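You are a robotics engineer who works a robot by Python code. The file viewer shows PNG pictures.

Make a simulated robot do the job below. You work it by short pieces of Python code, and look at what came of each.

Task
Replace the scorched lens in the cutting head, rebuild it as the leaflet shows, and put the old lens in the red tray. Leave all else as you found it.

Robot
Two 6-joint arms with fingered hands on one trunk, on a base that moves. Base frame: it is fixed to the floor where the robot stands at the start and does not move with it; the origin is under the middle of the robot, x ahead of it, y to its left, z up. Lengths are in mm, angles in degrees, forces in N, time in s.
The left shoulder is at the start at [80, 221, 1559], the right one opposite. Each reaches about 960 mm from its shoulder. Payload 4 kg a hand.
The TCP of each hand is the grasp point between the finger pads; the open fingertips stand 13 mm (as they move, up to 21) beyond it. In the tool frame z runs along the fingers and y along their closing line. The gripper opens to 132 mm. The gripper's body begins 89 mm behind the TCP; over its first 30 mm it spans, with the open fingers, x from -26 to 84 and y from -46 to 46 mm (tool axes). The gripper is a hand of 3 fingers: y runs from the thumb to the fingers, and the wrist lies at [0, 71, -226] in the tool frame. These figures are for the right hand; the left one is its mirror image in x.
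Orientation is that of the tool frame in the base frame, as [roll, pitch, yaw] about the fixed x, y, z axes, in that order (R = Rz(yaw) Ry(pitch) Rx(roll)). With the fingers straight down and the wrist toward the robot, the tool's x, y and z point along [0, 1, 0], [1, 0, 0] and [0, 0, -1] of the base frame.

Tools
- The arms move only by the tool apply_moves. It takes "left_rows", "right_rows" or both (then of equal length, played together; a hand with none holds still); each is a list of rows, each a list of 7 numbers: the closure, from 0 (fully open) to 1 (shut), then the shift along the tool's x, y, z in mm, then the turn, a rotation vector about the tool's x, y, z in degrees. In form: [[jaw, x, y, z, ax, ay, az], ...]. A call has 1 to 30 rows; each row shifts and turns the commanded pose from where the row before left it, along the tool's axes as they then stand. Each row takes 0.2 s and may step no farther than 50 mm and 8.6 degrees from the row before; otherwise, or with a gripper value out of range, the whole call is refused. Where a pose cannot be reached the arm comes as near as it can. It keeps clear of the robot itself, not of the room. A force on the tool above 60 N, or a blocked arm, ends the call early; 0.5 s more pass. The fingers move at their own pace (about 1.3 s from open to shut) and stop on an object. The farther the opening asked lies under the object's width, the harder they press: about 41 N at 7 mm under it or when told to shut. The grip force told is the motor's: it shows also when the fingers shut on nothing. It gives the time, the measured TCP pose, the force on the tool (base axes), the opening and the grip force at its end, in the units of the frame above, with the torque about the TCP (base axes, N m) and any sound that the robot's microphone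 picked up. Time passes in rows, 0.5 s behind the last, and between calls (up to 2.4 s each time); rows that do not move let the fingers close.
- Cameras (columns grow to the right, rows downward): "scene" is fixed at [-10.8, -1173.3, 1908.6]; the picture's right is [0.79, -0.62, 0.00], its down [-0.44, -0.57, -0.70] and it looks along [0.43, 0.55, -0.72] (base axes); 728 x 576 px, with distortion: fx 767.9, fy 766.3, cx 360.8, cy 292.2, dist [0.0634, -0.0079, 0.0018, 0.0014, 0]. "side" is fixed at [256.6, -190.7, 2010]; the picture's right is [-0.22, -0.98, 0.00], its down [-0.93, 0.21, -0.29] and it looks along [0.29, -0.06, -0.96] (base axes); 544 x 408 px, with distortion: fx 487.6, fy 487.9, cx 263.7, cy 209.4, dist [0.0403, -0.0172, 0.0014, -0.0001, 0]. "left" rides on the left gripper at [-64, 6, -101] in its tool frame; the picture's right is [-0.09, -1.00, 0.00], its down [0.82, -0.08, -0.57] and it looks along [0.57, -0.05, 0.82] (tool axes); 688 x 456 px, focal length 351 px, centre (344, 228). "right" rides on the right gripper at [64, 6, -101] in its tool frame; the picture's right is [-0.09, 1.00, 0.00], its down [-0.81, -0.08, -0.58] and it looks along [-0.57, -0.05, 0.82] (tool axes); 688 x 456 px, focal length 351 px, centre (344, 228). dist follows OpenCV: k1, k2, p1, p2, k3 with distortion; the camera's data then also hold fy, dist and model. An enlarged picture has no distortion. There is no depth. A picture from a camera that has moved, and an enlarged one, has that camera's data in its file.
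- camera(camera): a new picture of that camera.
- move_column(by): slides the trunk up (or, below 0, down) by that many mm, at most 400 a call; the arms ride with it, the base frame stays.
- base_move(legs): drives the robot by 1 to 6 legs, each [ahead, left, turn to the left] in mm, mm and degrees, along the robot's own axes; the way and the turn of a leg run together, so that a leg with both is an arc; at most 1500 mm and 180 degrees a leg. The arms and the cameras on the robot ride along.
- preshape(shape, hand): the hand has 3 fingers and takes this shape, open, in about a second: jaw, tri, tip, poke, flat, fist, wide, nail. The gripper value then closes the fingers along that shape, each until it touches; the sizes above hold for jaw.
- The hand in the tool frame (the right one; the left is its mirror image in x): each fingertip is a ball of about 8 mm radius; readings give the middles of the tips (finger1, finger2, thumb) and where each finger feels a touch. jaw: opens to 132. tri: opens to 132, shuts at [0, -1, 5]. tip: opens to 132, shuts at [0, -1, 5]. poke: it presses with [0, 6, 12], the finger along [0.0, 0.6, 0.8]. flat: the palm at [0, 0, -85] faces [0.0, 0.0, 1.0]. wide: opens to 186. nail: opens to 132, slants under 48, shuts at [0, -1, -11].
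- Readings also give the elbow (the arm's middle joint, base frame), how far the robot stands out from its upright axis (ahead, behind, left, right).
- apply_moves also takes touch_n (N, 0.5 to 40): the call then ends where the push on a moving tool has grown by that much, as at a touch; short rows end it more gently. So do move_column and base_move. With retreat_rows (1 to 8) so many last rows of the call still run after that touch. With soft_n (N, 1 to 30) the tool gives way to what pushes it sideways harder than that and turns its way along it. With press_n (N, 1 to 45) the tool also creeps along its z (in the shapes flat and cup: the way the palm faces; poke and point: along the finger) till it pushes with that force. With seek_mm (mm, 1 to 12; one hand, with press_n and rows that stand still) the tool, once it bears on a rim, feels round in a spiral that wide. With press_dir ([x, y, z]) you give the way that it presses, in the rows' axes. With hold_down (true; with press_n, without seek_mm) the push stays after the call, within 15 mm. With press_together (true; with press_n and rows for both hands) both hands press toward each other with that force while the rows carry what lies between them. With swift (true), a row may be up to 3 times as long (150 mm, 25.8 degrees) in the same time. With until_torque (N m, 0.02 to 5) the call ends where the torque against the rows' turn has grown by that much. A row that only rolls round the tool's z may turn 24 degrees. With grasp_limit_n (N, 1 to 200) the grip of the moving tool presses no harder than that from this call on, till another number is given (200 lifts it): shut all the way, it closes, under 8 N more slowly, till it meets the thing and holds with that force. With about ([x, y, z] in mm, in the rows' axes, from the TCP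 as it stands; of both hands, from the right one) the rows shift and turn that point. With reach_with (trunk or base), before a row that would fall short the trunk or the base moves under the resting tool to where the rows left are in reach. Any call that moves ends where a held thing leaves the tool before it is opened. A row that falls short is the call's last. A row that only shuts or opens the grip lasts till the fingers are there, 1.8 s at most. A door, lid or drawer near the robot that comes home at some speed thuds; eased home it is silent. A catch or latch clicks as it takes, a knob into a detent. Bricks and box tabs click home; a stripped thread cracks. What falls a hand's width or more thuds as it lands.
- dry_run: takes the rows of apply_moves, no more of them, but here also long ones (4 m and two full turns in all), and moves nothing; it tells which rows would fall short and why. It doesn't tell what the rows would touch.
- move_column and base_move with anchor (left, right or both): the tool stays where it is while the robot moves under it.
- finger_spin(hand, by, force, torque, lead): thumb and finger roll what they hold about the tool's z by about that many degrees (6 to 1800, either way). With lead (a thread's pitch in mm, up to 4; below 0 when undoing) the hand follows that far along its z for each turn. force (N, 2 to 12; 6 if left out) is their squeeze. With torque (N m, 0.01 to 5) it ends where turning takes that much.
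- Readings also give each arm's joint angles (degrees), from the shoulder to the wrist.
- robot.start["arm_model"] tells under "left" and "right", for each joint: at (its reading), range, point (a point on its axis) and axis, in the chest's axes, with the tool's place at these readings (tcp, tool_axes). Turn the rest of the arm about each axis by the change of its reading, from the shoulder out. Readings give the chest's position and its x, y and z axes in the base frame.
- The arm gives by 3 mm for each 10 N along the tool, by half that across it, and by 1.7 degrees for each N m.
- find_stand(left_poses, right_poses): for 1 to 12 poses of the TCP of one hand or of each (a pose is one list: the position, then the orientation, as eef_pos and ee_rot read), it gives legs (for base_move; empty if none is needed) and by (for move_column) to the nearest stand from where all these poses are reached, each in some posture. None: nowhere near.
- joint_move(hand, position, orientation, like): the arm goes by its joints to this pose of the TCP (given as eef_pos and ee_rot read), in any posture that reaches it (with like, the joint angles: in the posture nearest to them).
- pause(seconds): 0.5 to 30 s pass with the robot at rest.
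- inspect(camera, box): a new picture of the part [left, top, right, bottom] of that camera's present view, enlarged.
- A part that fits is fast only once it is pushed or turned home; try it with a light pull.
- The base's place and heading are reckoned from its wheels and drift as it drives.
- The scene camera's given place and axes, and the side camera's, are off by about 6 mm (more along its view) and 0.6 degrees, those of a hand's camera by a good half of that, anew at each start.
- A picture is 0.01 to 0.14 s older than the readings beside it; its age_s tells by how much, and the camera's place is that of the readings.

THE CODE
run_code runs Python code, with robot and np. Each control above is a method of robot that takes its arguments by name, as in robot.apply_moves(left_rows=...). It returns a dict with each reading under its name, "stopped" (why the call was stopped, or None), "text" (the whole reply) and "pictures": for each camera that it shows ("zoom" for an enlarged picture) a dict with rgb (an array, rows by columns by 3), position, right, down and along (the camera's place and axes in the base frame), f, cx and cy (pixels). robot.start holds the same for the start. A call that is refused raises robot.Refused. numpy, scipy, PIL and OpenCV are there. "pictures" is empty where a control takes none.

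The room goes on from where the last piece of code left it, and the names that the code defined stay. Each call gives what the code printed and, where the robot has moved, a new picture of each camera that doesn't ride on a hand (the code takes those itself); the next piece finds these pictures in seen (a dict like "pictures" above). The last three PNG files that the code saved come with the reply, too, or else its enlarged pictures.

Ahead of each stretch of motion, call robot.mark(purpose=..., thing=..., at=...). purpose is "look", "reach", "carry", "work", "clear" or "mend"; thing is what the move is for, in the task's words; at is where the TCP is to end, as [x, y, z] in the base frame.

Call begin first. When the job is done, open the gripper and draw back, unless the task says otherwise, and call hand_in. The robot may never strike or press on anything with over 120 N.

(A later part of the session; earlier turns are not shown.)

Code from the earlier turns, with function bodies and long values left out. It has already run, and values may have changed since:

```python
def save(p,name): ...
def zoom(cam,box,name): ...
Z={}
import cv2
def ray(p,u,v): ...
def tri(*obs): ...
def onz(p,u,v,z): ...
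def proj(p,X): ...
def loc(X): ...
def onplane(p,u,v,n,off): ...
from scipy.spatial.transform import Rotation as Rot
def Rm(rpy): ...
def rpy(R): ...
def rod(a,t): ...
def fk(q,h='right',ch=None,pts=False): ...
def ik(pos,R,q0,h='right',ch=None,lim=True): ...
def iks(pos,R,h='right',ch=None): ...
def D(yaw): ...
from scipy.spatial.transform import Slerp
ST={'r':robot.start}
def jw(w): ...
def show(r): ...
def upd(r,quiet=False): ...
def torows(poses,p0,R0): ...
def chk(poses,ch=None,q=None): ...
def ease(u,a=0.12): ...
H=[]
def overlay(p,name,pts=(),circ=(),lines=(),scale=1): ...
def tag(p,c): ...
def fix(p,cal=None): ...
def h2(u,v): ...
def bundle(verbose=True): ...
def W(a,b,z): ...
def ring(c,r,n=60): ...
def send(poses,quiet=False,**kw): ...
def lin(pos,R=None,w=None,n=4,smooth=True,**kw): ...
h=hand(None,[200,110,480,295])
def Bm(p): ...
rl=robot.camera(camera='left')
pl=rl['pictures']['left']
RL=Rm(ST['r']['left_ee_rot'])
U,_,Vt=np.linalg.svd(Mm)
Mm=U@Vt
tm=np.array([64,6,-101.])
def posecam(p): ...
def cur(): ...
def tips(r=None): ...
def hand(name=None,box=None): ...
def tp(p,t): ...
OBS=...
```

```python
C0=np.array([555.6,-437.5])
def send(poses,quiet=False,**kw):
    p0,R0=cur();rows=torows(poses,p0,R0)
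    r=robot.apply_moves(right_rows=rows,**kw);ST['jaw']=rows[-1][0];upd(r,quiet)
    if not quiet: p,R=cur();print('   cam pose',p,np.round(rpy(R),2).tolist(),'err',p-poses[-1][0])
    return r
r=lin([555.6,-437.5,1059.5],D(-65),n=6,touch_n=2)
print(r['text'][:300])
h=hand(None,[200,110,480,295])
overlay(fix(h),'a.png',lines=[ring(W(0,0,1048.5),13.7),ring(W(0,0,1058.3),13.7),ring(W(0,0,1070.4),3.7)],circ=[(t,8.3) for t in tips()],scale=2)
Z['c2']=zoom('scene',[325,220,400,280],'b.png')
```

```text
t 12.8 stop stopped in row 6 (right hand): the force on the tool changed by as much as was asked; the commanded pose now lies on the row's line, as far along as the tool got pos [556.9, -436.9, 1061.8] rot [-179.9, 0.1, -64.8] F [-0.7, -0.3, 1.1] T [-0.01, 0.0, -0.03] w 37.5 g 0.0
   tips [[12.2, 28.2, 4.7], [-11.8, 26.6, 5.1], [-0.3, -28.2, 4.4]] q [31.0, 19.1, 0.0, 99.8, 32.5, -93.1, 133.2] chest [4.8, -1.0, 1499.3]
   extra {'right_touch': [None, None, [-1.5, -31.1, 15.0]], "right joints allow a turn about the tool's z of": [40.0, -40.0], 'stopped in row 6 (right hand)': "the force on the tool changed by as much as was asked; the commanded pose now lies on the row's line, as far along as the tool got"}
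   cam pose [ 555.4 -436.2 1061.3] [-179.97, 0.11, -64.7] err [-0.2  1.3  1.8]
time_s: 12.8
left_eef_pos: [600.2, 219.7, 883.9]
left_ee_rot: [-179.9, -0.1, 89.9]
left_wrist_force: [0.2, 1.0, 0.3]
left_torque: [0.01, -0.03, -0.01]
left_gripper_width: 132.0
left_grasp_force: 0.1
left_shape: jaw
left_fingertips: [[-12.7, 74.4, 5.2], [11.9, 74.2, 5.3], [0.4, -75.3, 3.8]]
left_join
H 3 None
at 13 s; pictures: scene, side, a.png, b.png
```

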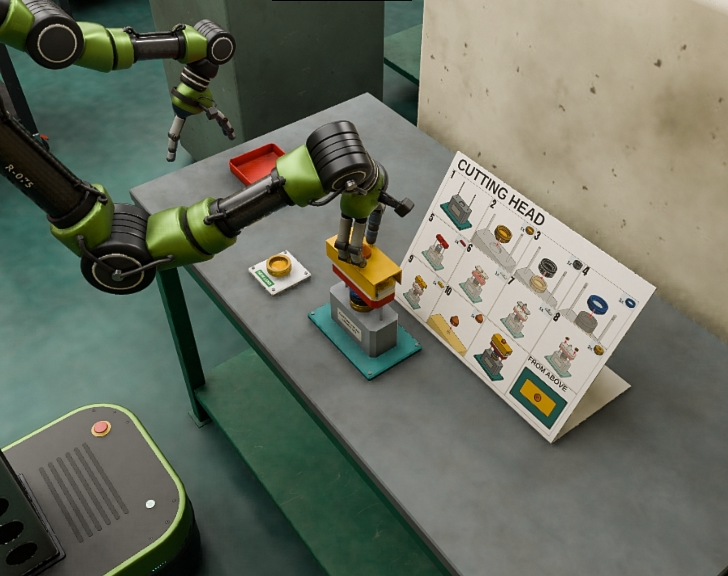

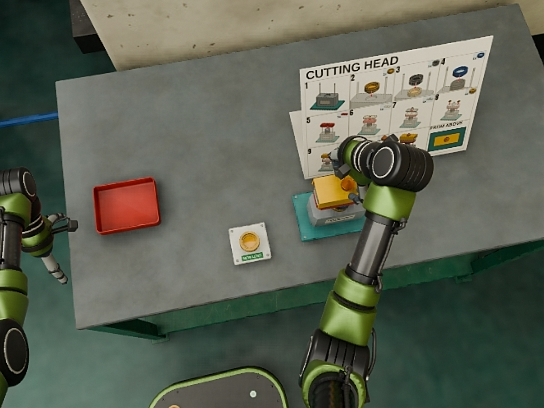

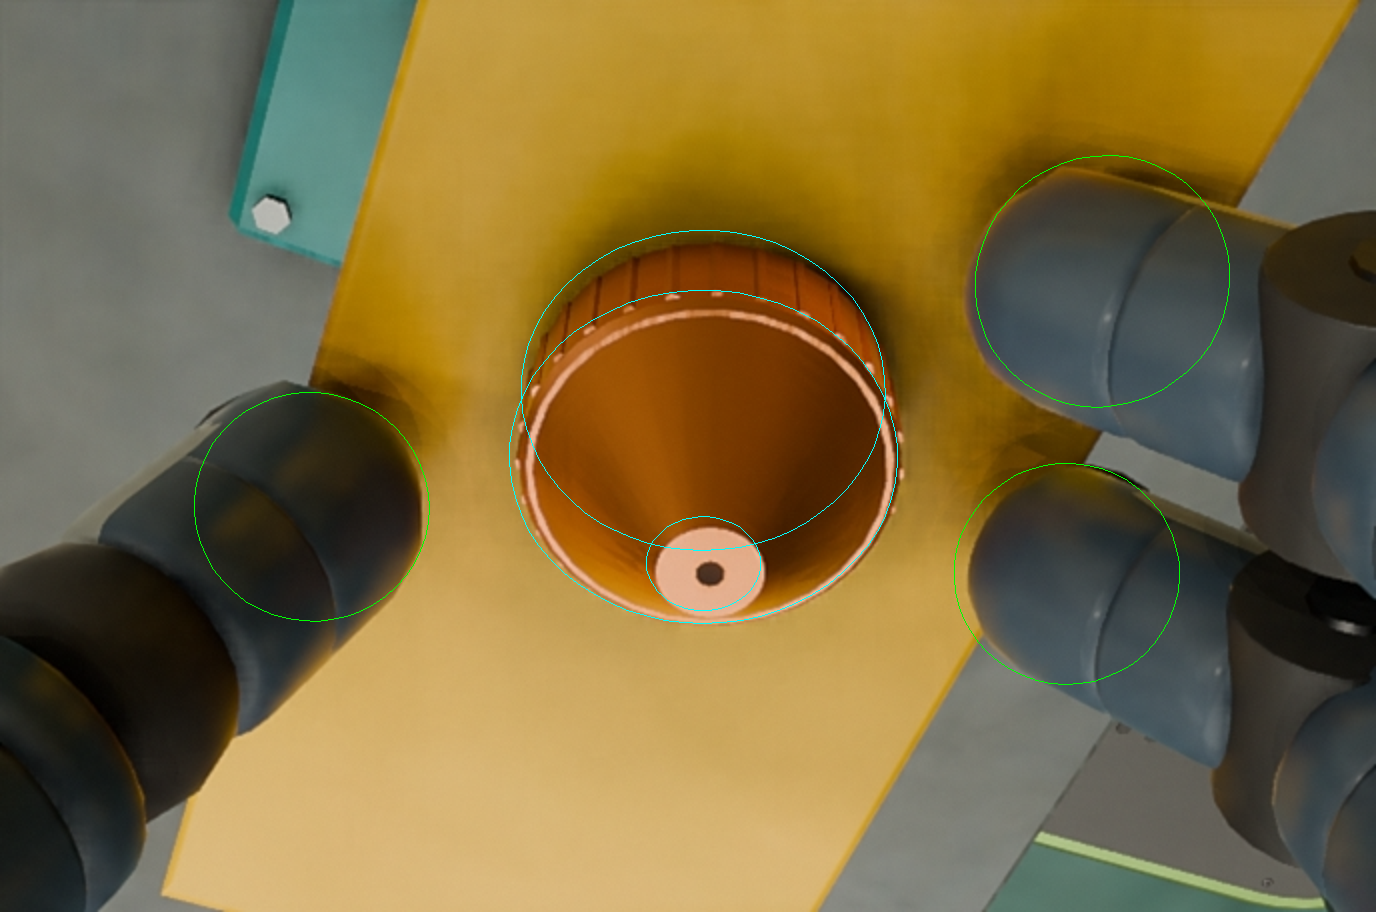

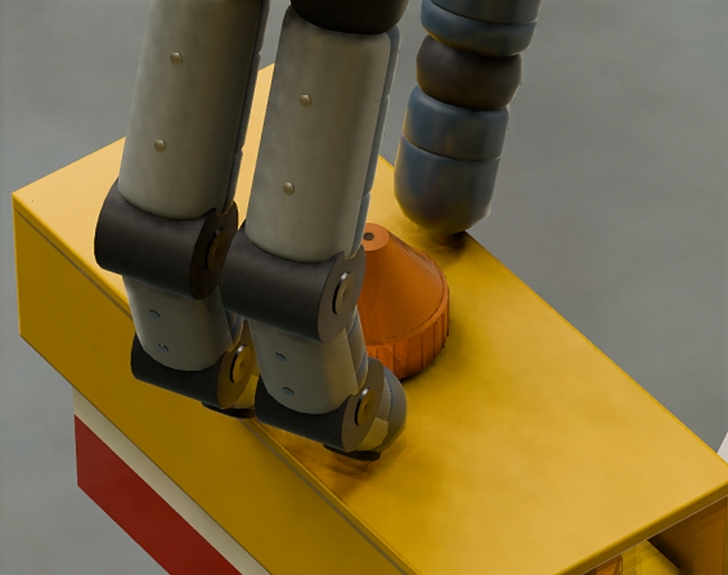

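```python
def totool(p):
    "picture with camera place in the tool frame (no pose noise)"
    q=dict(p);q['position']=tm.copy();q['right'],q['down'],q['along']=Mm.T;return fix(q)
def ontz(p,u,v,z): return onz(totool(p),u,v,z)
print('nozzle tip in tool',ontz(H[3],*h2(710,573),-8.7))
robot.mark(purpose='work',thing='nozzle: unscrew it',at=[555.6,-437.5,1066])
r=upd(robot.apply_moves(right_rows=[[jw(32),0,0.5,-0.7,0,0,0]]));ST['jaw']=jw(32)
r=upd(robot.finger_spin(hand='right',by=-360,force=10,lead=-1.0))
print([l for l in r['text'].split('\n') if not l.startswith('left')])
h=hand(None,[200,110,480,295])
overlay(fix(h),'a.png',lines=[ring(W(0,0,1048.5),13.7),ring(W(0,0,1058.3),13.7),ring(W(0,0,1070.4),3.7)],scale=2)
Z['c3']=zoom('scene',[325,220,400,280],'b.png')
```

```text
nozzle tip in tool [ 0.3  0.8 -8.7]
t 13.9 stop None pos [556.4, -438.4, 1062.9] rot [-179.8, 0.1, -64.8] F [-0.7, -0.4, 1.1] T [0.06, -0.01, -0.01] w 35.5 g 0.1
   tips [[12.1, 26.3, 5.9], [-12.3, 26.2, 6.7], [0.4, -30.7, 5.0]] q [31.1, 19.1, 0.0, 100.0, 32.6, -93.2, 133.2] chest [4.6, -1.2, 1498.1]
   extra {'right_touch': [None, None, [-5.2, -34.8, 16.8]], "right joints allow a turn about the tool's z of": [40.0, -40.0]}
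t 79.7 stop None pos [554.3, -437.4, 1068.4] rot [179.9, -0.5, -45.3] F [0.3, -0.4, -0.5] T [-0.03, 0.04, 0.01] w 25.7 g 0.0
   tips [[12.4, 21.2, 4.8], [-11.9, 21.3, 6.8], [-0.3, -21.9, 3.8]] q [32.2, 22.2, 0.0, 96.4, 39.9, -103.5, 117.8] chest [5.1, -1.1, 1498.1]
   extra {'left_mean force': [0.04, -0.02, -0.02], 'right_mean force': [0.16, -0.32, 2.53], 'fingers rolled': -240.0, 'strokes': 7}
['time_s: 79.7', 'right_eef_pos: [554.3, -437.4, 1068.4]', 'right_ee_rot: [179.9, -0.5, -45.3]', 'right_wrist_force: [0.3, -0.4, -0.5]', 'right_mean force: [0.16, -0.32, 2.53]', 'right_torque: [-0.03, 0.04, 0.01]', 'right_gripper_width: 25.7', 'right_grasp_force: 0.0', 'right_shape: tip', 'right_fingertips: [[12.4, 21.2, 4.8], [-11.9, 21.3, 6.8], [-0.3, -21.9, 3.8]]', 'right_joint angles: [32.2, 22.2, 0.0, 96.4, 39.9, -103.5, 117.8]', 'right_elbow: [228.8, -317.6, 1167.7]', 'trunk travel left (down, up): [-751.0, 89.0]', 'robot x, y, heading: [3.0, -0.1, 0.0]', 'stands out: [726.0, 290.0, 291.0, 549.0]', 'chest position: [5.1, -1.1, 1498.1]', 'chest axes: [[1.0, 0.0, -0.003], [0.0, 1.0, 0.0007], [0.003, -0.0007, 1.0]]', 'fingers rolled: -240.0', 'strokes: 7']
H 4 None
at 80 s; pictures: scene, side, a.png, b.png
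```

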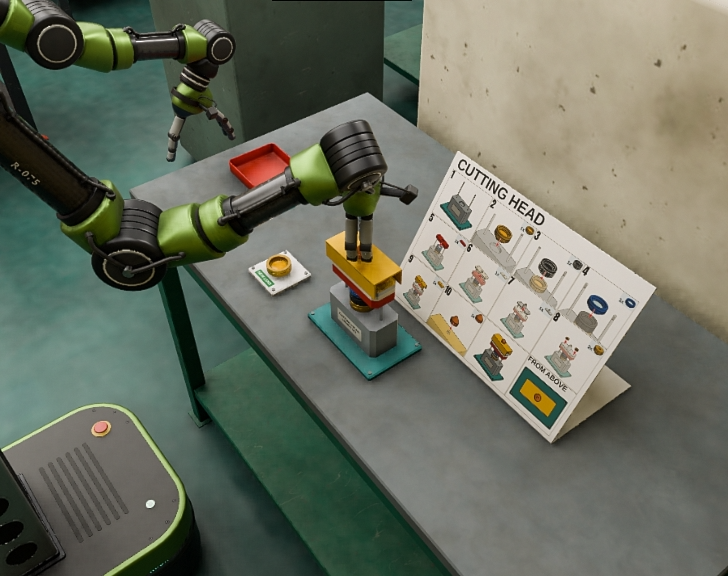

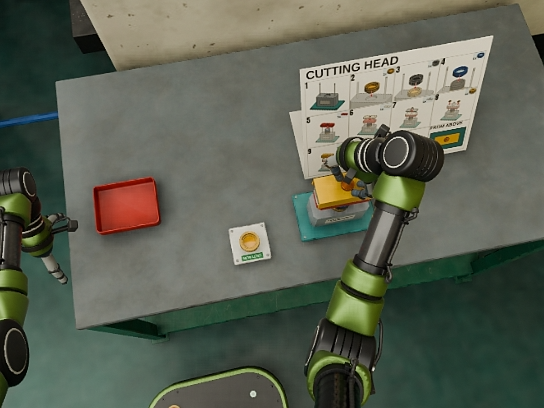

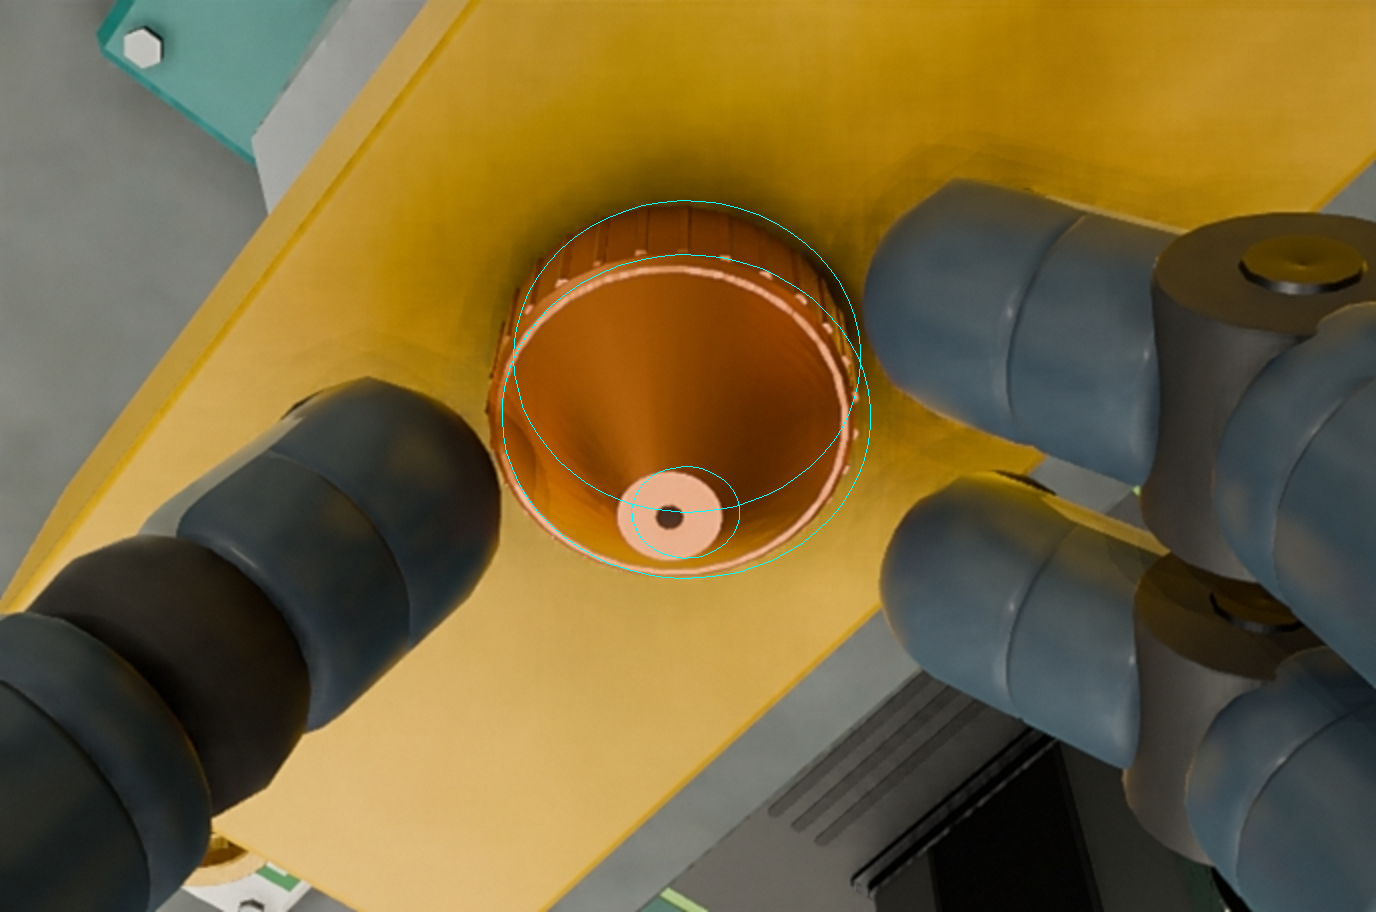

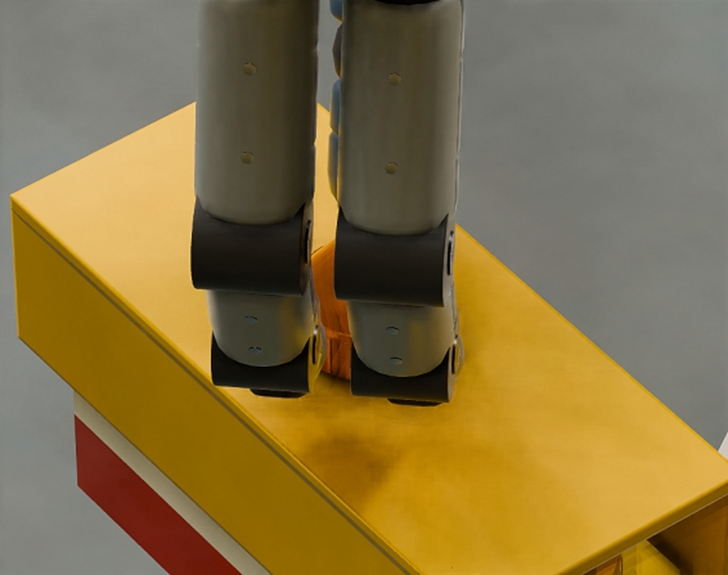

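```python
Z['s2']=tag(zoom('side',[305,135,395,205],'a.png'),'side')
overlay(fix(Z['s2']),'a.png',lines=[ring(W(0,0,1070.6),3.7)],scale=2)
h=hand('b.png')
print(cur()[0],rpy(cur()[1]))
print('nozzle tip in tool at z-2',ontz(H[4],*h2(670,517),-2.5))
```

```text
H 5 b.png
[ 554.5 -437.6 1068.5] [179.9  -0.4 -45.2]
nozzle tip in tool at z-2 [ 0.9 -1.9 -2.5]
at 80 s; pictures: a.png, b.png
```

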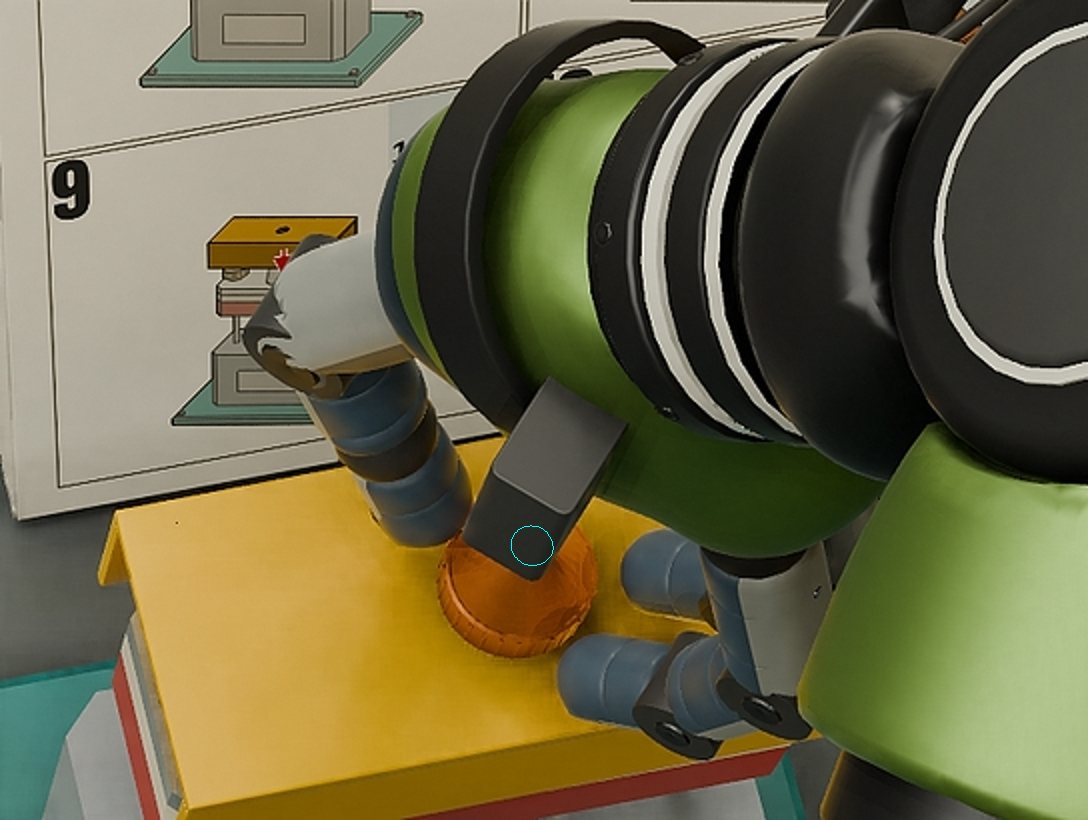

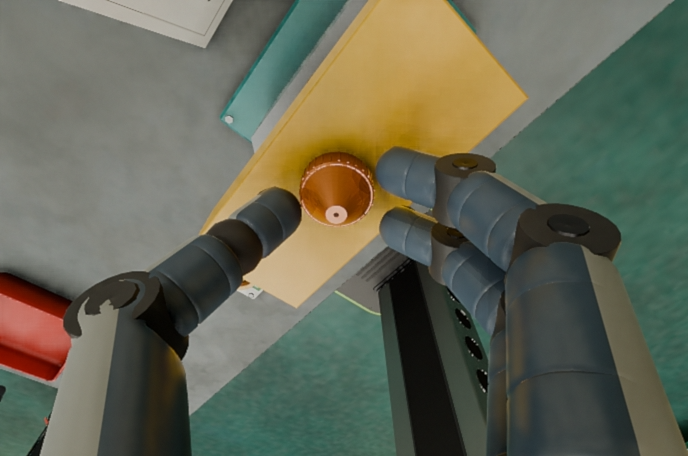

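```python
# fused estimate of the commanded pose
KF={'p':np.array([553.9,-438.0,1068.4]),'R':cur()[1],'v':np.ones(3)*0.3,'vr':0.03}
def meas():
    p=robot.camera(camera='right')['pictures']['right'];p['cam']='right';ST['pic']=p
    a,Ra=posecam(p);b=np.array(ST['r']['right_eef_pos']);Rb=Rm(ST['r']['right_ee_rot'])
    return 0.6*a+0.4*b,Rot.from_matrix([Ra,Rb]).mean().as_matrix()
def cur(): return KF['p'].copy(),KF['R'].copy()
def kf_update(loose=False):
    m,Rq=meas()
    if loose: KF['v']=KF['v']+9;KF['vr']+=0.05
    g=KF['v']/(KF['v']+0.45);inn=m-KF['p'];KF['p']=KF['p']+g*inn;KF['v']=KF['v']*(1-g)
    gr=KF['vr']/(KF['vr']+0.04);rv=Rot.from_matrix(Rq@KF['R'].T).as_rotvec()
    KF['R']=Rot.from_rotvec(gr*rv).as_matrix()@KF['R'];KF['vr']*=(1-gr)
    return inn,np.degrees(rv)
def show(r):
    print('t',r.get('time_s'),'pos',r['right_eef_pos'],'rot',r['right_ee_rot'],'F',r['right_wrist_force'],r.get('right_mean force',''),'T',r['right_torque'],'w',r['right_gripper_width'],'g',r['right_grasp_force'])
    print('   tips',r['right_fingertips'],'touch',r.get('right_touch'),'q',r['right_joint angles'],'chest z',r['chest position'][2])
    ex_={k:v for k,v in r.items() if k not in robot.start and k not in('pictures','right_touch','left_mean force','right_mean force') and not k.startswith('right joints') and not k.startswith('stopped')}
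    if r.get('stopped'): print('   STOP',r['stopped'])
    if ex_: print('   extra',ex_)
def rows_go(rows,quiet=False,contact=False,**kw):
    r=robot.apply_moves(right_rows=[[float(x) for x in q] for q in rows],**kw);ST['jaw']=rows[-1][0];upd(r,quiet)
    p,R=cur();trav=0
    for q in rows:
        p=p+R@np.array(q[1:4]);R=R@Rot.from_rotvec(np.radians(q[4:7])).as_matrix();trav+=np.linalg.norm(q[1:4])
    KF['p'],KF['R']=p,R;KF['v']=KF['v']+0.01+0.0005*trav;KF['vr']+=0.001+0.00002*trav
    loose=bool(r.get('stopped')) or 'press_n' in kw or 'soft_n' in kw
    if loose:
        m,Rq=meas();big=np.abs(m-KF['p'])>1.5
        KF['v']=KF['v']+np.where(big,50,0.3)
        if np.degrees(Rot.from_matrix(Rq@KF['R'].T).magnitude())>0.8: KF['vr']+=5
        inn,rv=kf_update()
    elif contact:
        m,Rq=meas();inn=m-KF['p'];rv=np.degrees(Rot.from_matrix(Rq@KF['R'].T).as_rotvec())
    else: inn,rv=kf_update()
    if not quiet: print('   est',KF['p'],np.round(rpy(KF['R']),2).tolist(),'innov',inn,np.round(rv,2).tolist())
    return r
def send(poses,**kw): return rows_go(torows(poses,*cur()),**kw)
p0,R0=cur();ya=rpy(R0)[2]
rows=torows([(np.array([555.6,-437.5,1068.0]),D(ya),jw(38))],p0,R0)
dy=(ya+104)/3
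rows+=[[jw(38),0,0,0,0,0,dy]]*3+[[jw(38),0,0,4.6,0,0,0]]
print(robot.dry_run(right_rows=rows)['text'])
robot.mark(purpose='work',thing='nozzle: unscrew it',at=[555.6,-437.5,1063.4])
r=rows_go(rows)
h=hand(None,[200,110,480,295])
overlay(fix(h),'a.png',lines=[ring(W(0,0,1048.5),13.7),ring(W(0,0,1058.3),13.7),ring(W(0,0,1070.4),3.7)],scale=2)
```

```text
every row is in reach
right fingertips at the last pose, as now bent (base frame): [[533.0, -443.0, 1058.0], [539.0, -420.0, 1057.0], [578.0, -442.0, 1060.0]]
t 81.2 pos [555.0, -435.3, 1065.0] rot [179.9, 0.3, -104.1] F [-0.4, 0.6, 0.0]  T [0.03, 0.0, 0.01] w 37.3 g 0.0
   tips [[12.8, 26.4, 5.3], [-12.0, 26.9, 6.4], [0.0, -27.6, 4.5]] touch None q [26.1, 15.5, 0.0, 105.5, 7.9, -81.6, 169.8] chest z 1499.2
   est [ 555.3 -436.8 1063.9] [179.95, 0.14, -104.07] innov [-0.6  1.8  1.3] [0.33, 0.04, -0.15]
H 6 None
at 81 s; pictures: scene, side, a.png
```

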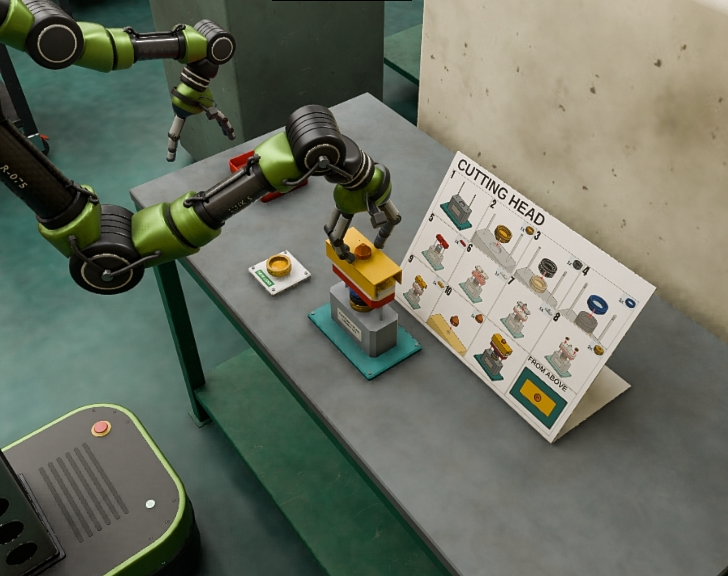

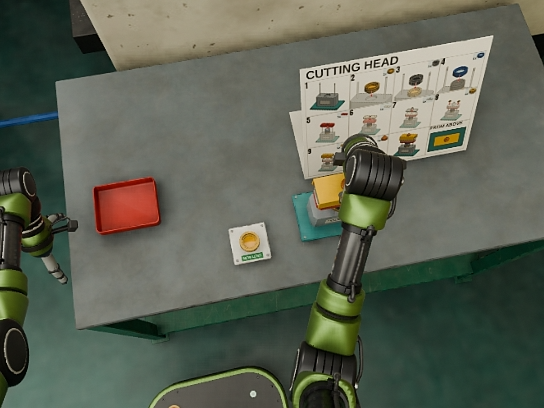

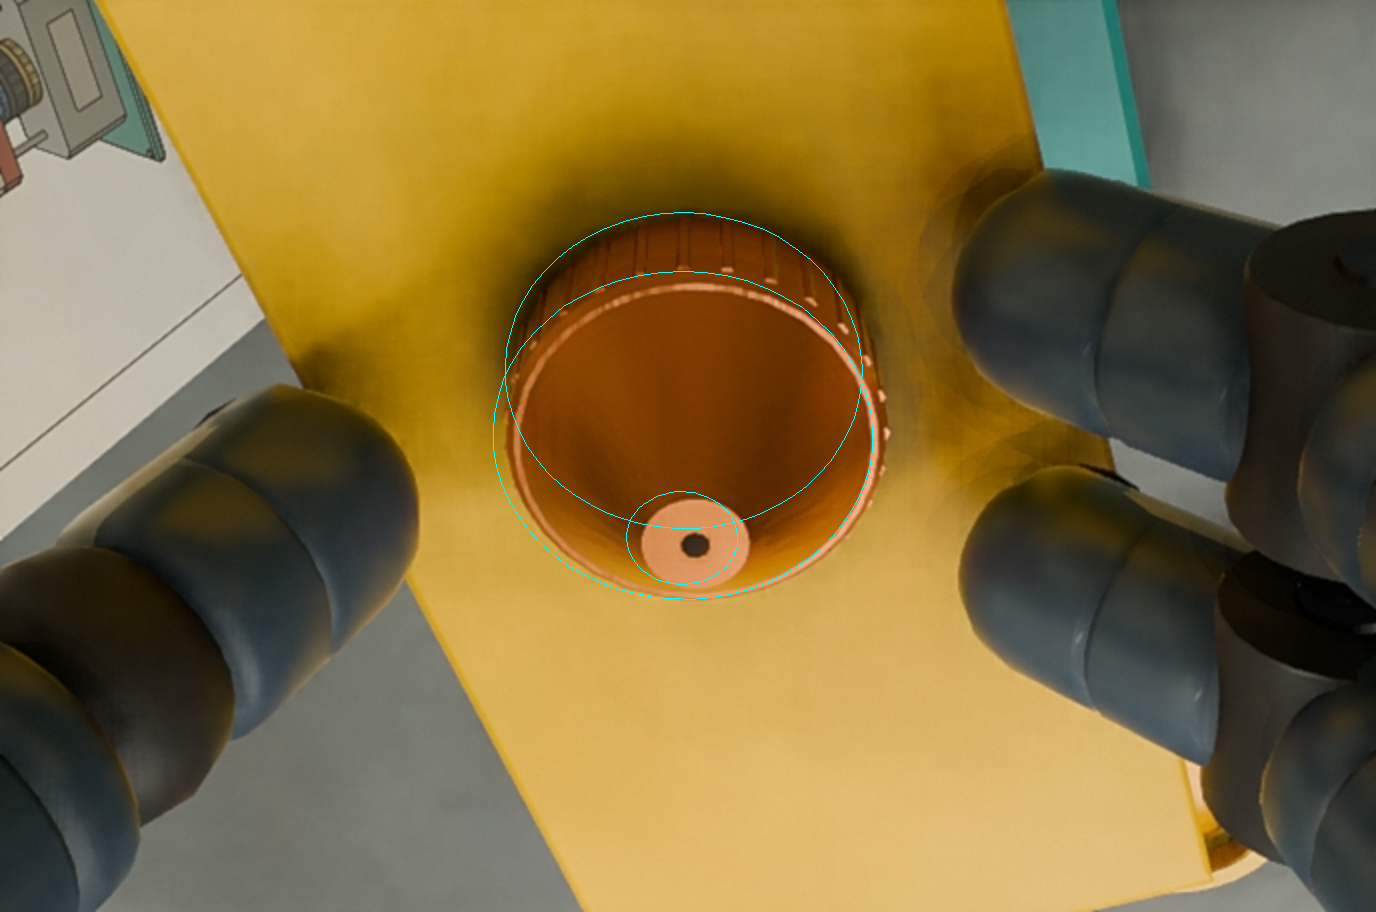

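```python
def tipz(name=None):
    p=tag(robot.inspect(camera='scene',box=[305,220,425,330])['pictures']['zoom'],'scene')
    g=np.asarray(p['rgb']).astype(float);sub=g[95:140,340:368]
    s=cv2.GaussianBlur(sub[...,0],(0,0),1.3)-cv2.GaussianBlur(sub[...,0],(0,0),3.5)
    v,u=np.unravel_index(np.argmin(s),s.shape)
    w=np.clip(-s[max(v-3,0):v+4,max(u-3,0):u+4],0,None);vv,uu=np.mgrid[max(v-3,0):v+4,max(u-3,0):u+4]
    vv=vv[:w.shape[0],:w.shape[1]];uu=uu[:w.shape[0],:w.shape[1]]
    u,v=(w*uu).sum()/w.sum()+340,(w*vv).sum()/w.sum()+95
    if name: save(p,name)
    print('nozzle tip px',round(u,1),round(v,1),'rise',round((129-v)/2.25,2));return u,v
tipz()
r=rows_go([[jw(14),0,0,0.7,0,0,0],[jw(14),0,0,0,0,0,0]],grasp_limit_n=15,contact=True)
r=rows_go([[jw(14),0,0,0,0,0,-19.5]]*4,contact=True)
h=hand('a.png',[200,110,480,295])
```

```text
nozzle tip px 353.1 127.0 rise 0.9
t 82.5 pos [555.3, -436.7, 1064.2] rot [179.9, 0.2, -104.1] F [2.2, 0.5, 1.0]  T [0.01, -0.01, -0.02] w 20.8 g 14.8
   tips [[12.7, 14.6, 4.0], [-11.5, 15.1, 4.3], [0.7, -17.2, 3.2]] touch [[7.4, 11.3, 6.0], [-7.1, 12.0, 6.1], [-0.9, -11.4, 5.8]] q [26.2, 15.5, 0.0, 105.5, 8.0, -81.5, 169.7] chest z 1499.3
   est [ 555.3 -436.8 1063.2] [179.95, 0.14, -104.07] innov [-0.2  0.1  0.9] [0.09, 0.02, -0.06]
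t 83.9 pos [554.3, -435.8, 1064.0] rot [-179.7, -0.2, -26.5] F [0.1, 3.0, 2.5]  T [0.06, 0.0, -0.01] w 19.3 g 4.8
   tips [[11.8, 15.8, 4.6], [-12.3, 15.5, 5.0], [0.2, -17.8, 4.2]] touch [[7.7, 10.4, 6.4], [-7.4, 11.4, 7.0], [-1.0, -11.7, 7.7]] q [32.4, 25.5, 0.0, 90.3, 44.3, -112.9, 103.0] chest z 1498.8
   est [ 555.3 -436.8 1063.2] [-179.88, 0.08, -26.07] innov [-0.5  0.6  1.7] [-0.02, -0.31, -0.37]
H 7 a.png
at 84 s; pictures: scene, side, a.png
```

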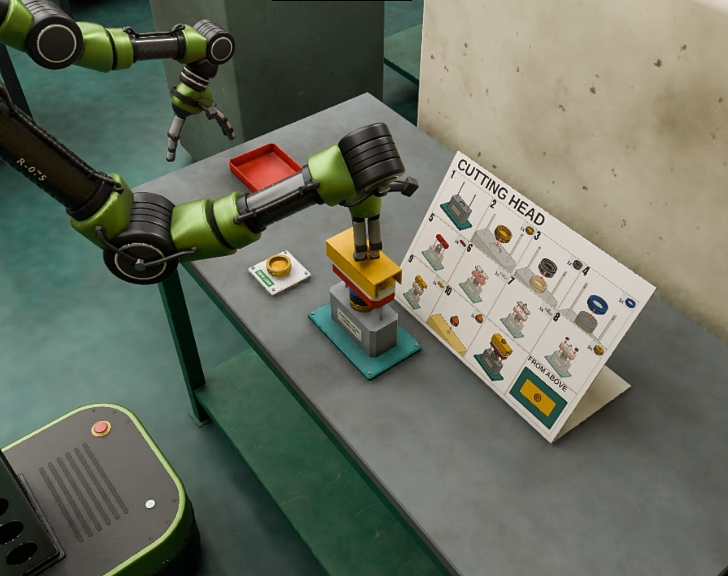

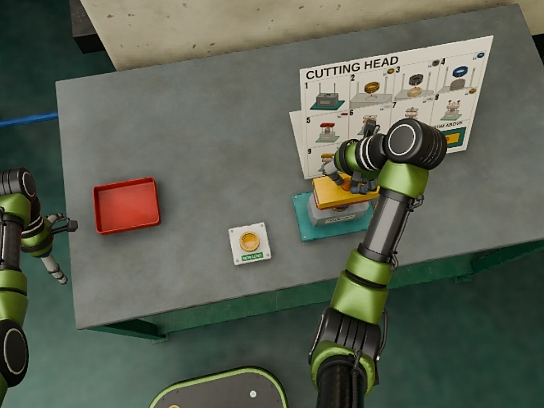

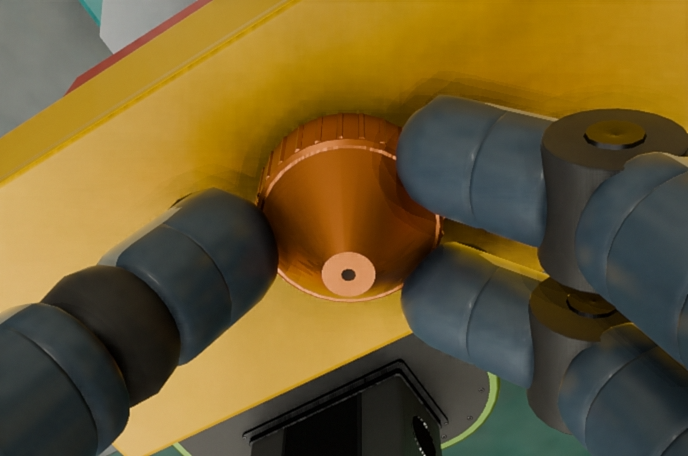

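```python
JO,JC=jw(37),jw(8)
def stroke_rows(sign,ang=78,dz=0,jo=None,jc=None):
    jo=JO if jo is None else jo;jc=JC if jc is None else jc
    return [[jc,0,0,0,0,0,0]]+[[jc,0,0,dz/4,0,0,sign*ang/4]]*4
def back_rows(sign,ang=78,jo=None):
    jo=JO if jo is None else jo
    return [[jo,0,0,0,0,0,0]]+[[jo,0,0,0,0,0,-sign*ang/4]]*4
rows=back_rows(-1);rows[-1]=[JO,0,0,1.6,0,0,0];rows=[rows[0]]+[[JO,0,0,0,0,0,19.5]]*4+[rows[-1]]
rows+=stroke_rows(-1)+back_rows(-1)+stroke_rows(-1)+back_rows(-1)
r=rows_go(rows,grasp_limit_n=15)
tipz('a.png')
```

```text
t 94.8 pos [556.2, -436.3, 1061.4] rot [-179.9, 0.1, -104.2] F [-0.3, -0.1, 0.8]  T [0.01, 0.02, 0.0] w 37.4 g 0.1
   tips [[12.1, 26.0, 4.6], [-12.6, 26.4, 4.9], [-0.2, -27.4, 3.6]] touch [None, [-9.7, 26.6, 13.5], None] q [26.2, 15.3, 0.0, 105.4, 8.0, -81.2, 169.6] chest z 1498.9
   est [ 555.3 -436.9 1061.6] [179.98, 0.13, -104.09] innov [-0.  -0.3 -0.2] [-0.04, -0.1, -0.08]
nozzle tip px 352.9 125.9 rise 1.39
at 95 s; pictures: scene, side, a.png
```

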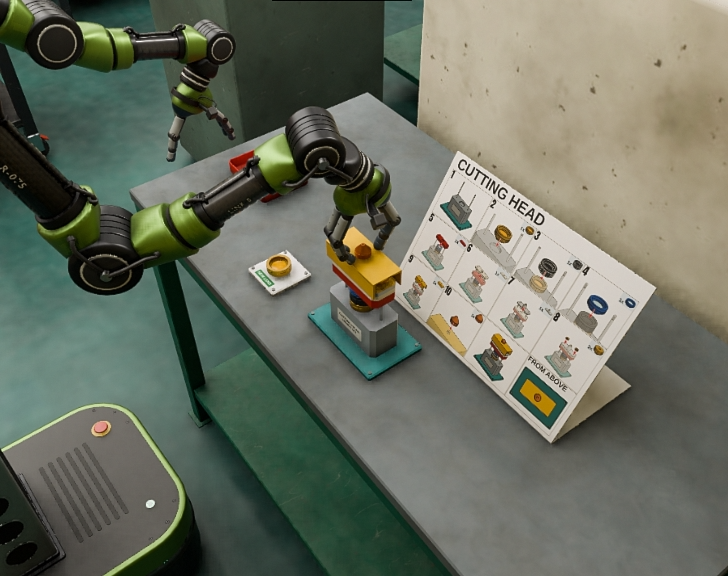

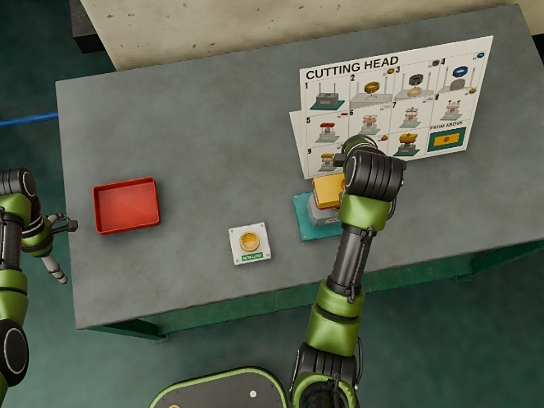

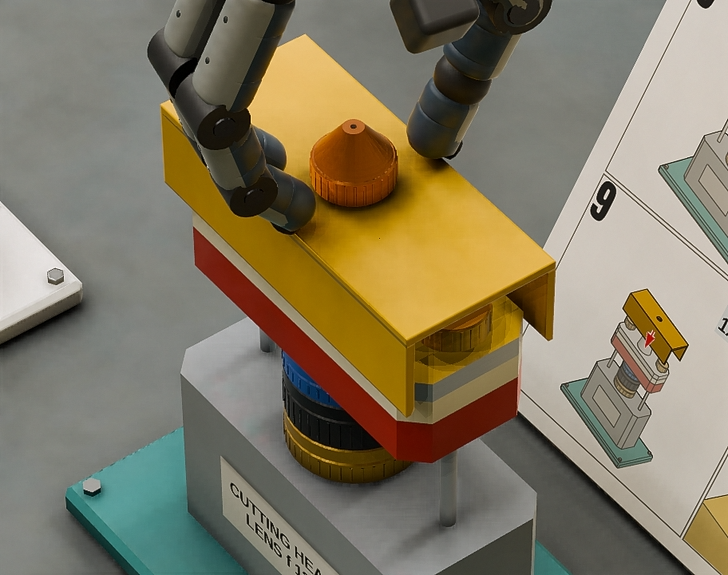

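```python
chn=np.array(ST['r']['chest position']);q0=np.array(ST['r']['right_joint angles'])
for dzc in (0,60,85):
    for nm,pos in [('noz',W(0,0,1063)),('Rnut',W(0,-50.5,1034)),('Lnut',W(0,50.5,1034))]:
        ok=[];q=q0
        for yaw in range(-115,60,3):
            q,e=ik(pos,D(yaw),q,ch=chn+[0,0,dzc])
            if e<0.5 and abs(q[5])<114 and abs(q[6])<171: ok.append(yaw)
        print(dzc,nm,min(ok),max(ok))
```

```text
0 noz -103 -25
0 Rnut -109 -22
0 Lnut -100 -16
60 noz -106 -13
60 Rnut -112 -7
60 Lnut -100 -4
85 noz -106 -7
85 Rnut -112 2
85 Lnut -100 2
at 95 s; pictures: none, as the robot has not moved
```

```python
r=upd(robot.move_column(by=85,anchor='right'))
KF['v']+=1;print(kf_update(),KF['p'],rpy(KF['R']))
print([l for l in r['text'].split('\n') if 'trunk' in l or 'allow' in l])
h=hand(None,[200,110,480,295]);save(h,'a.png')
def noz_tool(h):
    g=np.asarray(h['rgb']).astype(float)[...,0];s=cv2.GaussianBlur(g,(0,0),3)-cv2.GaussianBlur(g,(0,0),9)
    sub=s[220:340,315:390];v,u=np.unravel_index(np.argmin(sub),sub.shape);return u+315,v+220
u,v=noz_tool(h);print(u,v,ontz(h,u,v,KF['p'][2]-1072))
```

```text
t 97.0 pos [555.4, -436.2, 1060.9] rot [-180.0, 0.0, -104.1] F [-0.8, 0.7, 2.0]  T [0.0, 0.04, 0.01] w 37.5 g 0.1
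   tips [[12.1, 26.0, 4.6], [-12.6, 26.4, 4.9], [-0.2, -27.4, 3.6]] touch [[15.8, 25.9, 13.9], [-8.8, 26.7, 12.6], None] q [26.1, 11.5, 0.0, 95.8, 8.5, -67.9, 167.5] chest z 1583.1
(array([-0.2, -0.2, -0.7]), array([-0.1,  0. ,  0. ])) [ 555.2 -437.  1061.1] [ 180.     0.1 -104.1]
['trunk travel left (down, up): [-836.0, 4.0]']
H 8 None
347 291 [  1.1  -0.2 -10.9]
at 97 s; pictures: scene, side, a.png
```

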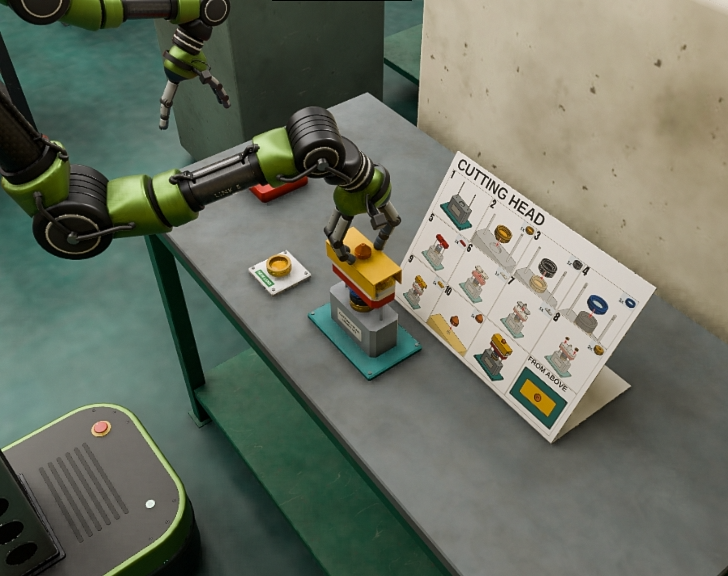

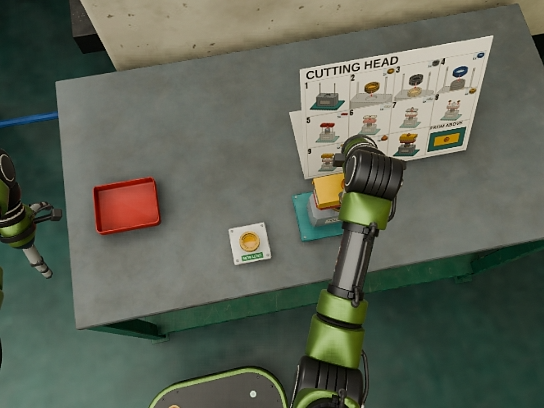

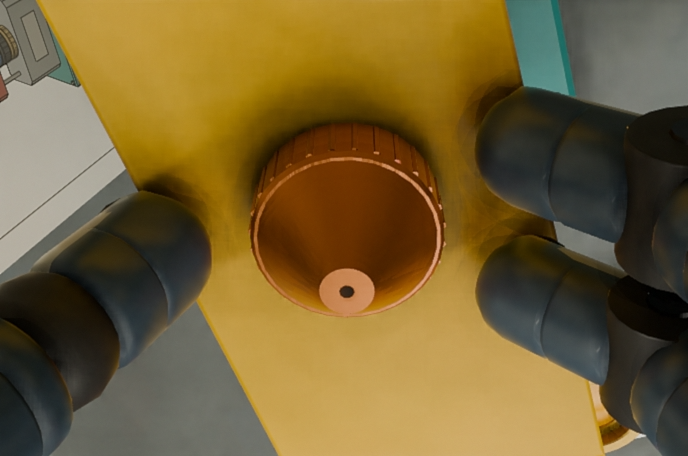

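```python
rows=[[JO,0.4,0,-1.3,0,0,0]]+stroke_rows(-1,95)
print(robot.dry_run(right_rows=rows)['text'])
r=rows_go(rows,grasp_limit_n=15,contact=True)
r=rows_go(back_rows(-1,95)+stroke_rows(-1,95)+back_rows(-1,95)+stroke_rows(-1,95)+back_rows(-1,95),grasp_limit_n=15)
tipz('a.png')
```

```text
every row is in reach
right fingertips at the last pose, as now bent (base frame): [[563.0, -465.0, 1058.0], [540.0, -461.0, 1057.0], [560.0, -409.0, 1059.0]]
t 98.8 pos [555.7, -436.6, 1063.0] rot [-179.6, -0.1, -9.1] F [-0.4, 2.7, 0.3]  T [0.04, -0.01, -0.02] w 22.7 g 15.2
   tips [[11.5, 15.6, 3.9], [-11.3, 14.9, 4.4], [0.2, -18.1, 3.3]] touch [[6.4, 10.9, 3.7], [-7.5, 10.9, 4.2], [0.1, -11.8, 3.8]] q [31.9, 25.9, 0.0, 75.1, 40.4, -112.7, 79.2] chest z 1582.8
   est [ 555.1 -437.4 1062.4] [-179.9, 0.01, -9.08] innov [ 0.8  0.5 -0.3] [0.2, -0.22, -0.05]
t 108.9 pos [556.1, -437.2, 1062.8] rot [-179.9, 0.2, -104.2] F [0.4, -0.3, 0.9]  T [0.02, -0.03, -0.01] w 37.3 g 0.0
   tips [[11.2, 26.2, 4.5], [-12.1, 26.1, 4.8], [0.4, -27.4, 4.0]] touch None q [26.3, 11.5, 0.0, 96.1, 8.5, -68.3, 167.7] chest z 1582.8
   est [ 555.4 -437.3 1062.8] [-180.0, 0.13, -104.12] innov [0.7 0.3 0.9] [0.1, -0.1, -0.15]
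nozzle tip px 352.9 124.3 rise 2.09
at 109 s; pictures: scene, side, a.png
```

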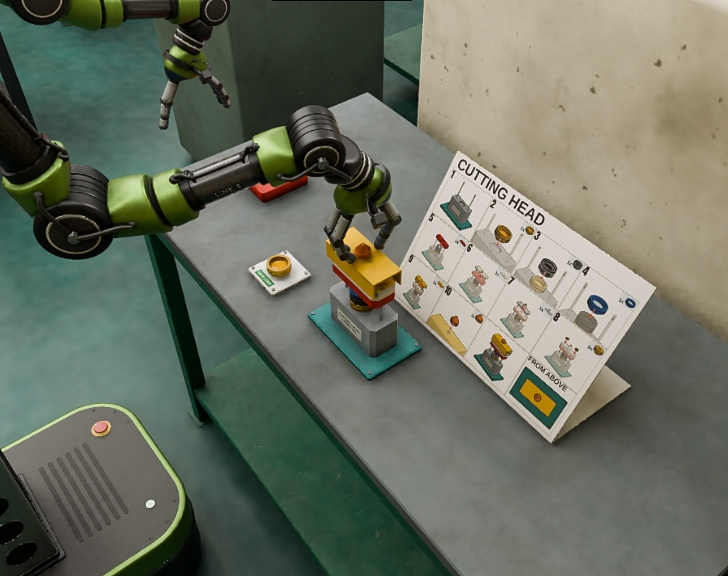

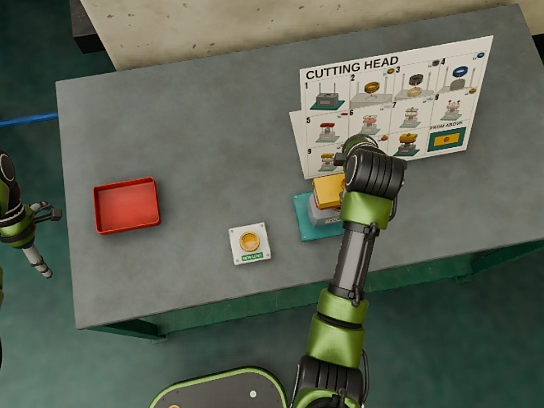

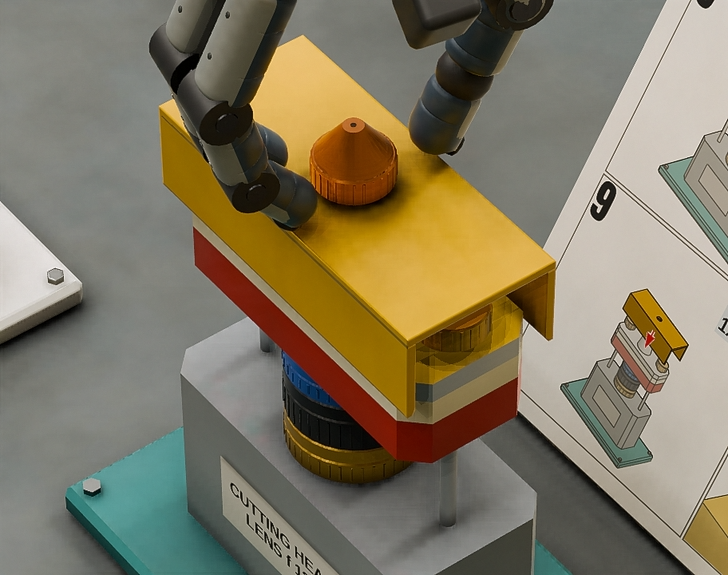

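```python
def undo_stroke(ang=95,pull=1.6,jc=None):
    jc=JC if jc is None else jc
    rows=[[jc,0,0,0,0,0,0]]+[[jc,0,0,-pull/4,0,0,-ang/4]]*4+[[jc,0,0,0,0,0,0]]*2
    try: return rows_go(rows,grasp_limit_n=15,contact=True,quiet=True)
    except robot.Refused as e:
        if not ST.get('said'): print('refused',e);ST['said']=1
        rows=[[jc,0,0,0,0,0,0]]+[[jc,0,0,0,0,0,-ang/4]]*4+[[jc,0,0,-pull,0,0,0]]+[[jc,0,0,0,0,0,0]]*2
        return rows_go(rows,grasp_limit_n=15,contact=True,quiet=True)
def undo_back(ang=95,down=1.35,jo=None):
    jo=JO if jo is None else jo
    return rows_go([[jo,0,0,0,0,0,0],[jo,0,0,down,0,0,0]]+[[jo,0,0,0,0,0,ang/4]]*4,quiet=True)
for k in range(4):
    r=undo_stroke();F=r.get('right_mean force');print(k,F,r['right_torque'],r['right_gripper_width'],r['right_eef_pos'],r['stopped'])
    if r['stopped'] or F[2]>-1.2: break
    undo_back();tipz()
show(ST['r']);print(cur()[0])
h=hand('a.png',[200,110,480,295])
```

```text
0 [-0.35, 4.29, 0.01] [0.02, 0.01, -0.02] 21.1 [555.5, -435.1, 1061.9] None
t 111.2 pos [555.5, -435.1, 1061.9] rot [-179.8, 0.0, -9.2] F [0.8, 2.7, -0.4] [-0.35, 4.29, 0.01] T [0.02, 0.01, -0.02] w 21.1 g 14.8
   tips [[12.9, 15.8, 3.9], [-11.9, 15.0, 4.2], [0.0, -16.5, 3.0]] touch [[7.2, 12.1, 4.5], [-7.4, 10.9, 3.8], [0.3, -11.1, 4.0]] q [31.8, 25.8, 0.0, 75.3, 40.4, -112.9, 79.6] chest z 1582.8
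[ 555.4 -437.3 1064.4]
H 9 a.png
at 111 s; pictures: scene, side, a.png
```

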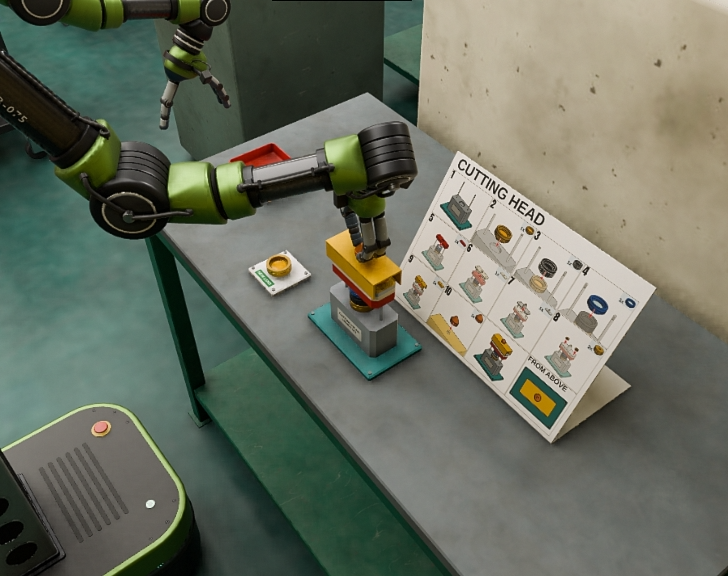

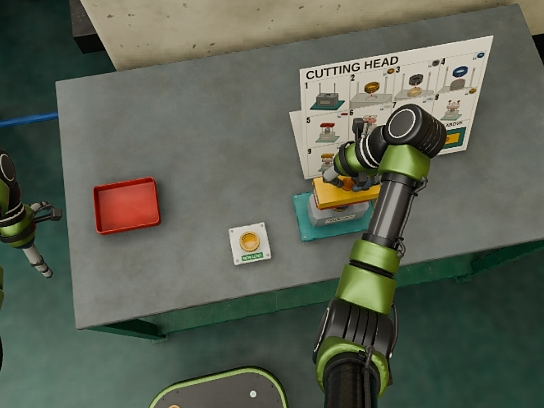

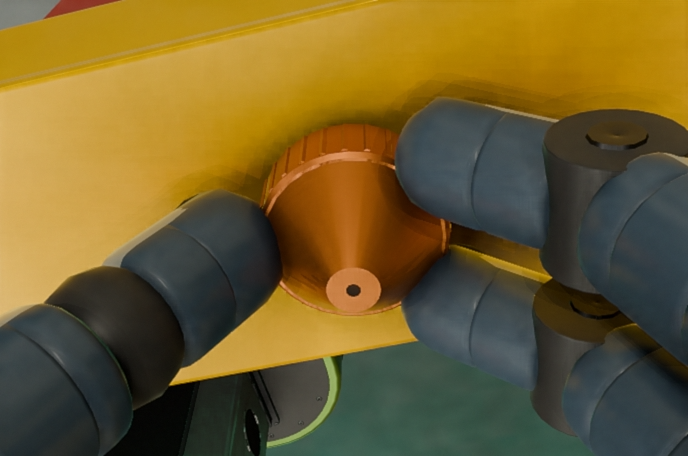

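```python
print(posecam(H[9])[0],posecam(H[8])[0])
r=rows_go([[JC,0,0,-2,0,0,0]]+[[JC,0,0,0,0,0,0]]*2,contact=True)
h=hand('a.png',[200,110,480,295]);print(noz_tool(H[9]),noz_tool(h),posecam(h)[0])
```

```text
[ 556.  -436.6 1063.2] [ 554.9 -437.6 1060.9]
t 111.8 pos [555.6, -435.1, 1062.1] rot [-179.6, 0.1, -9.2] F [0.5, 2.9, -0.3] [0.01, 3.07, -0.59] T [0.04, -0.04, -0.03] w 20.6 g 14.6
   tips [[12.9, 15.8, 3.9], [-11.9, 15.0, 4.2], [0.0, -16.5, 3.0]] touch [[7.1, 11.7, 3.8], [-8.8, 10.5, 4.6], [0.2, -10.6, 3.8]] q [31.8, 26.0, 0.0, 75.0, 40.4, -113.0, 79.6] chest z 1582.8
   est [ 555.4 -437.3 1066.4] [-179.87, -0.01, -9.12] innov [-0.5  1.6 -3.4] [0.21, 0.12, -0.04]
H 10 a.png
(np.int64(353), np.int64(290)) (np.int64(353), np.int64(290)) [ 554.3 -436.1 1063.6]
at 112 s; pictures: scene, side, a.png
```

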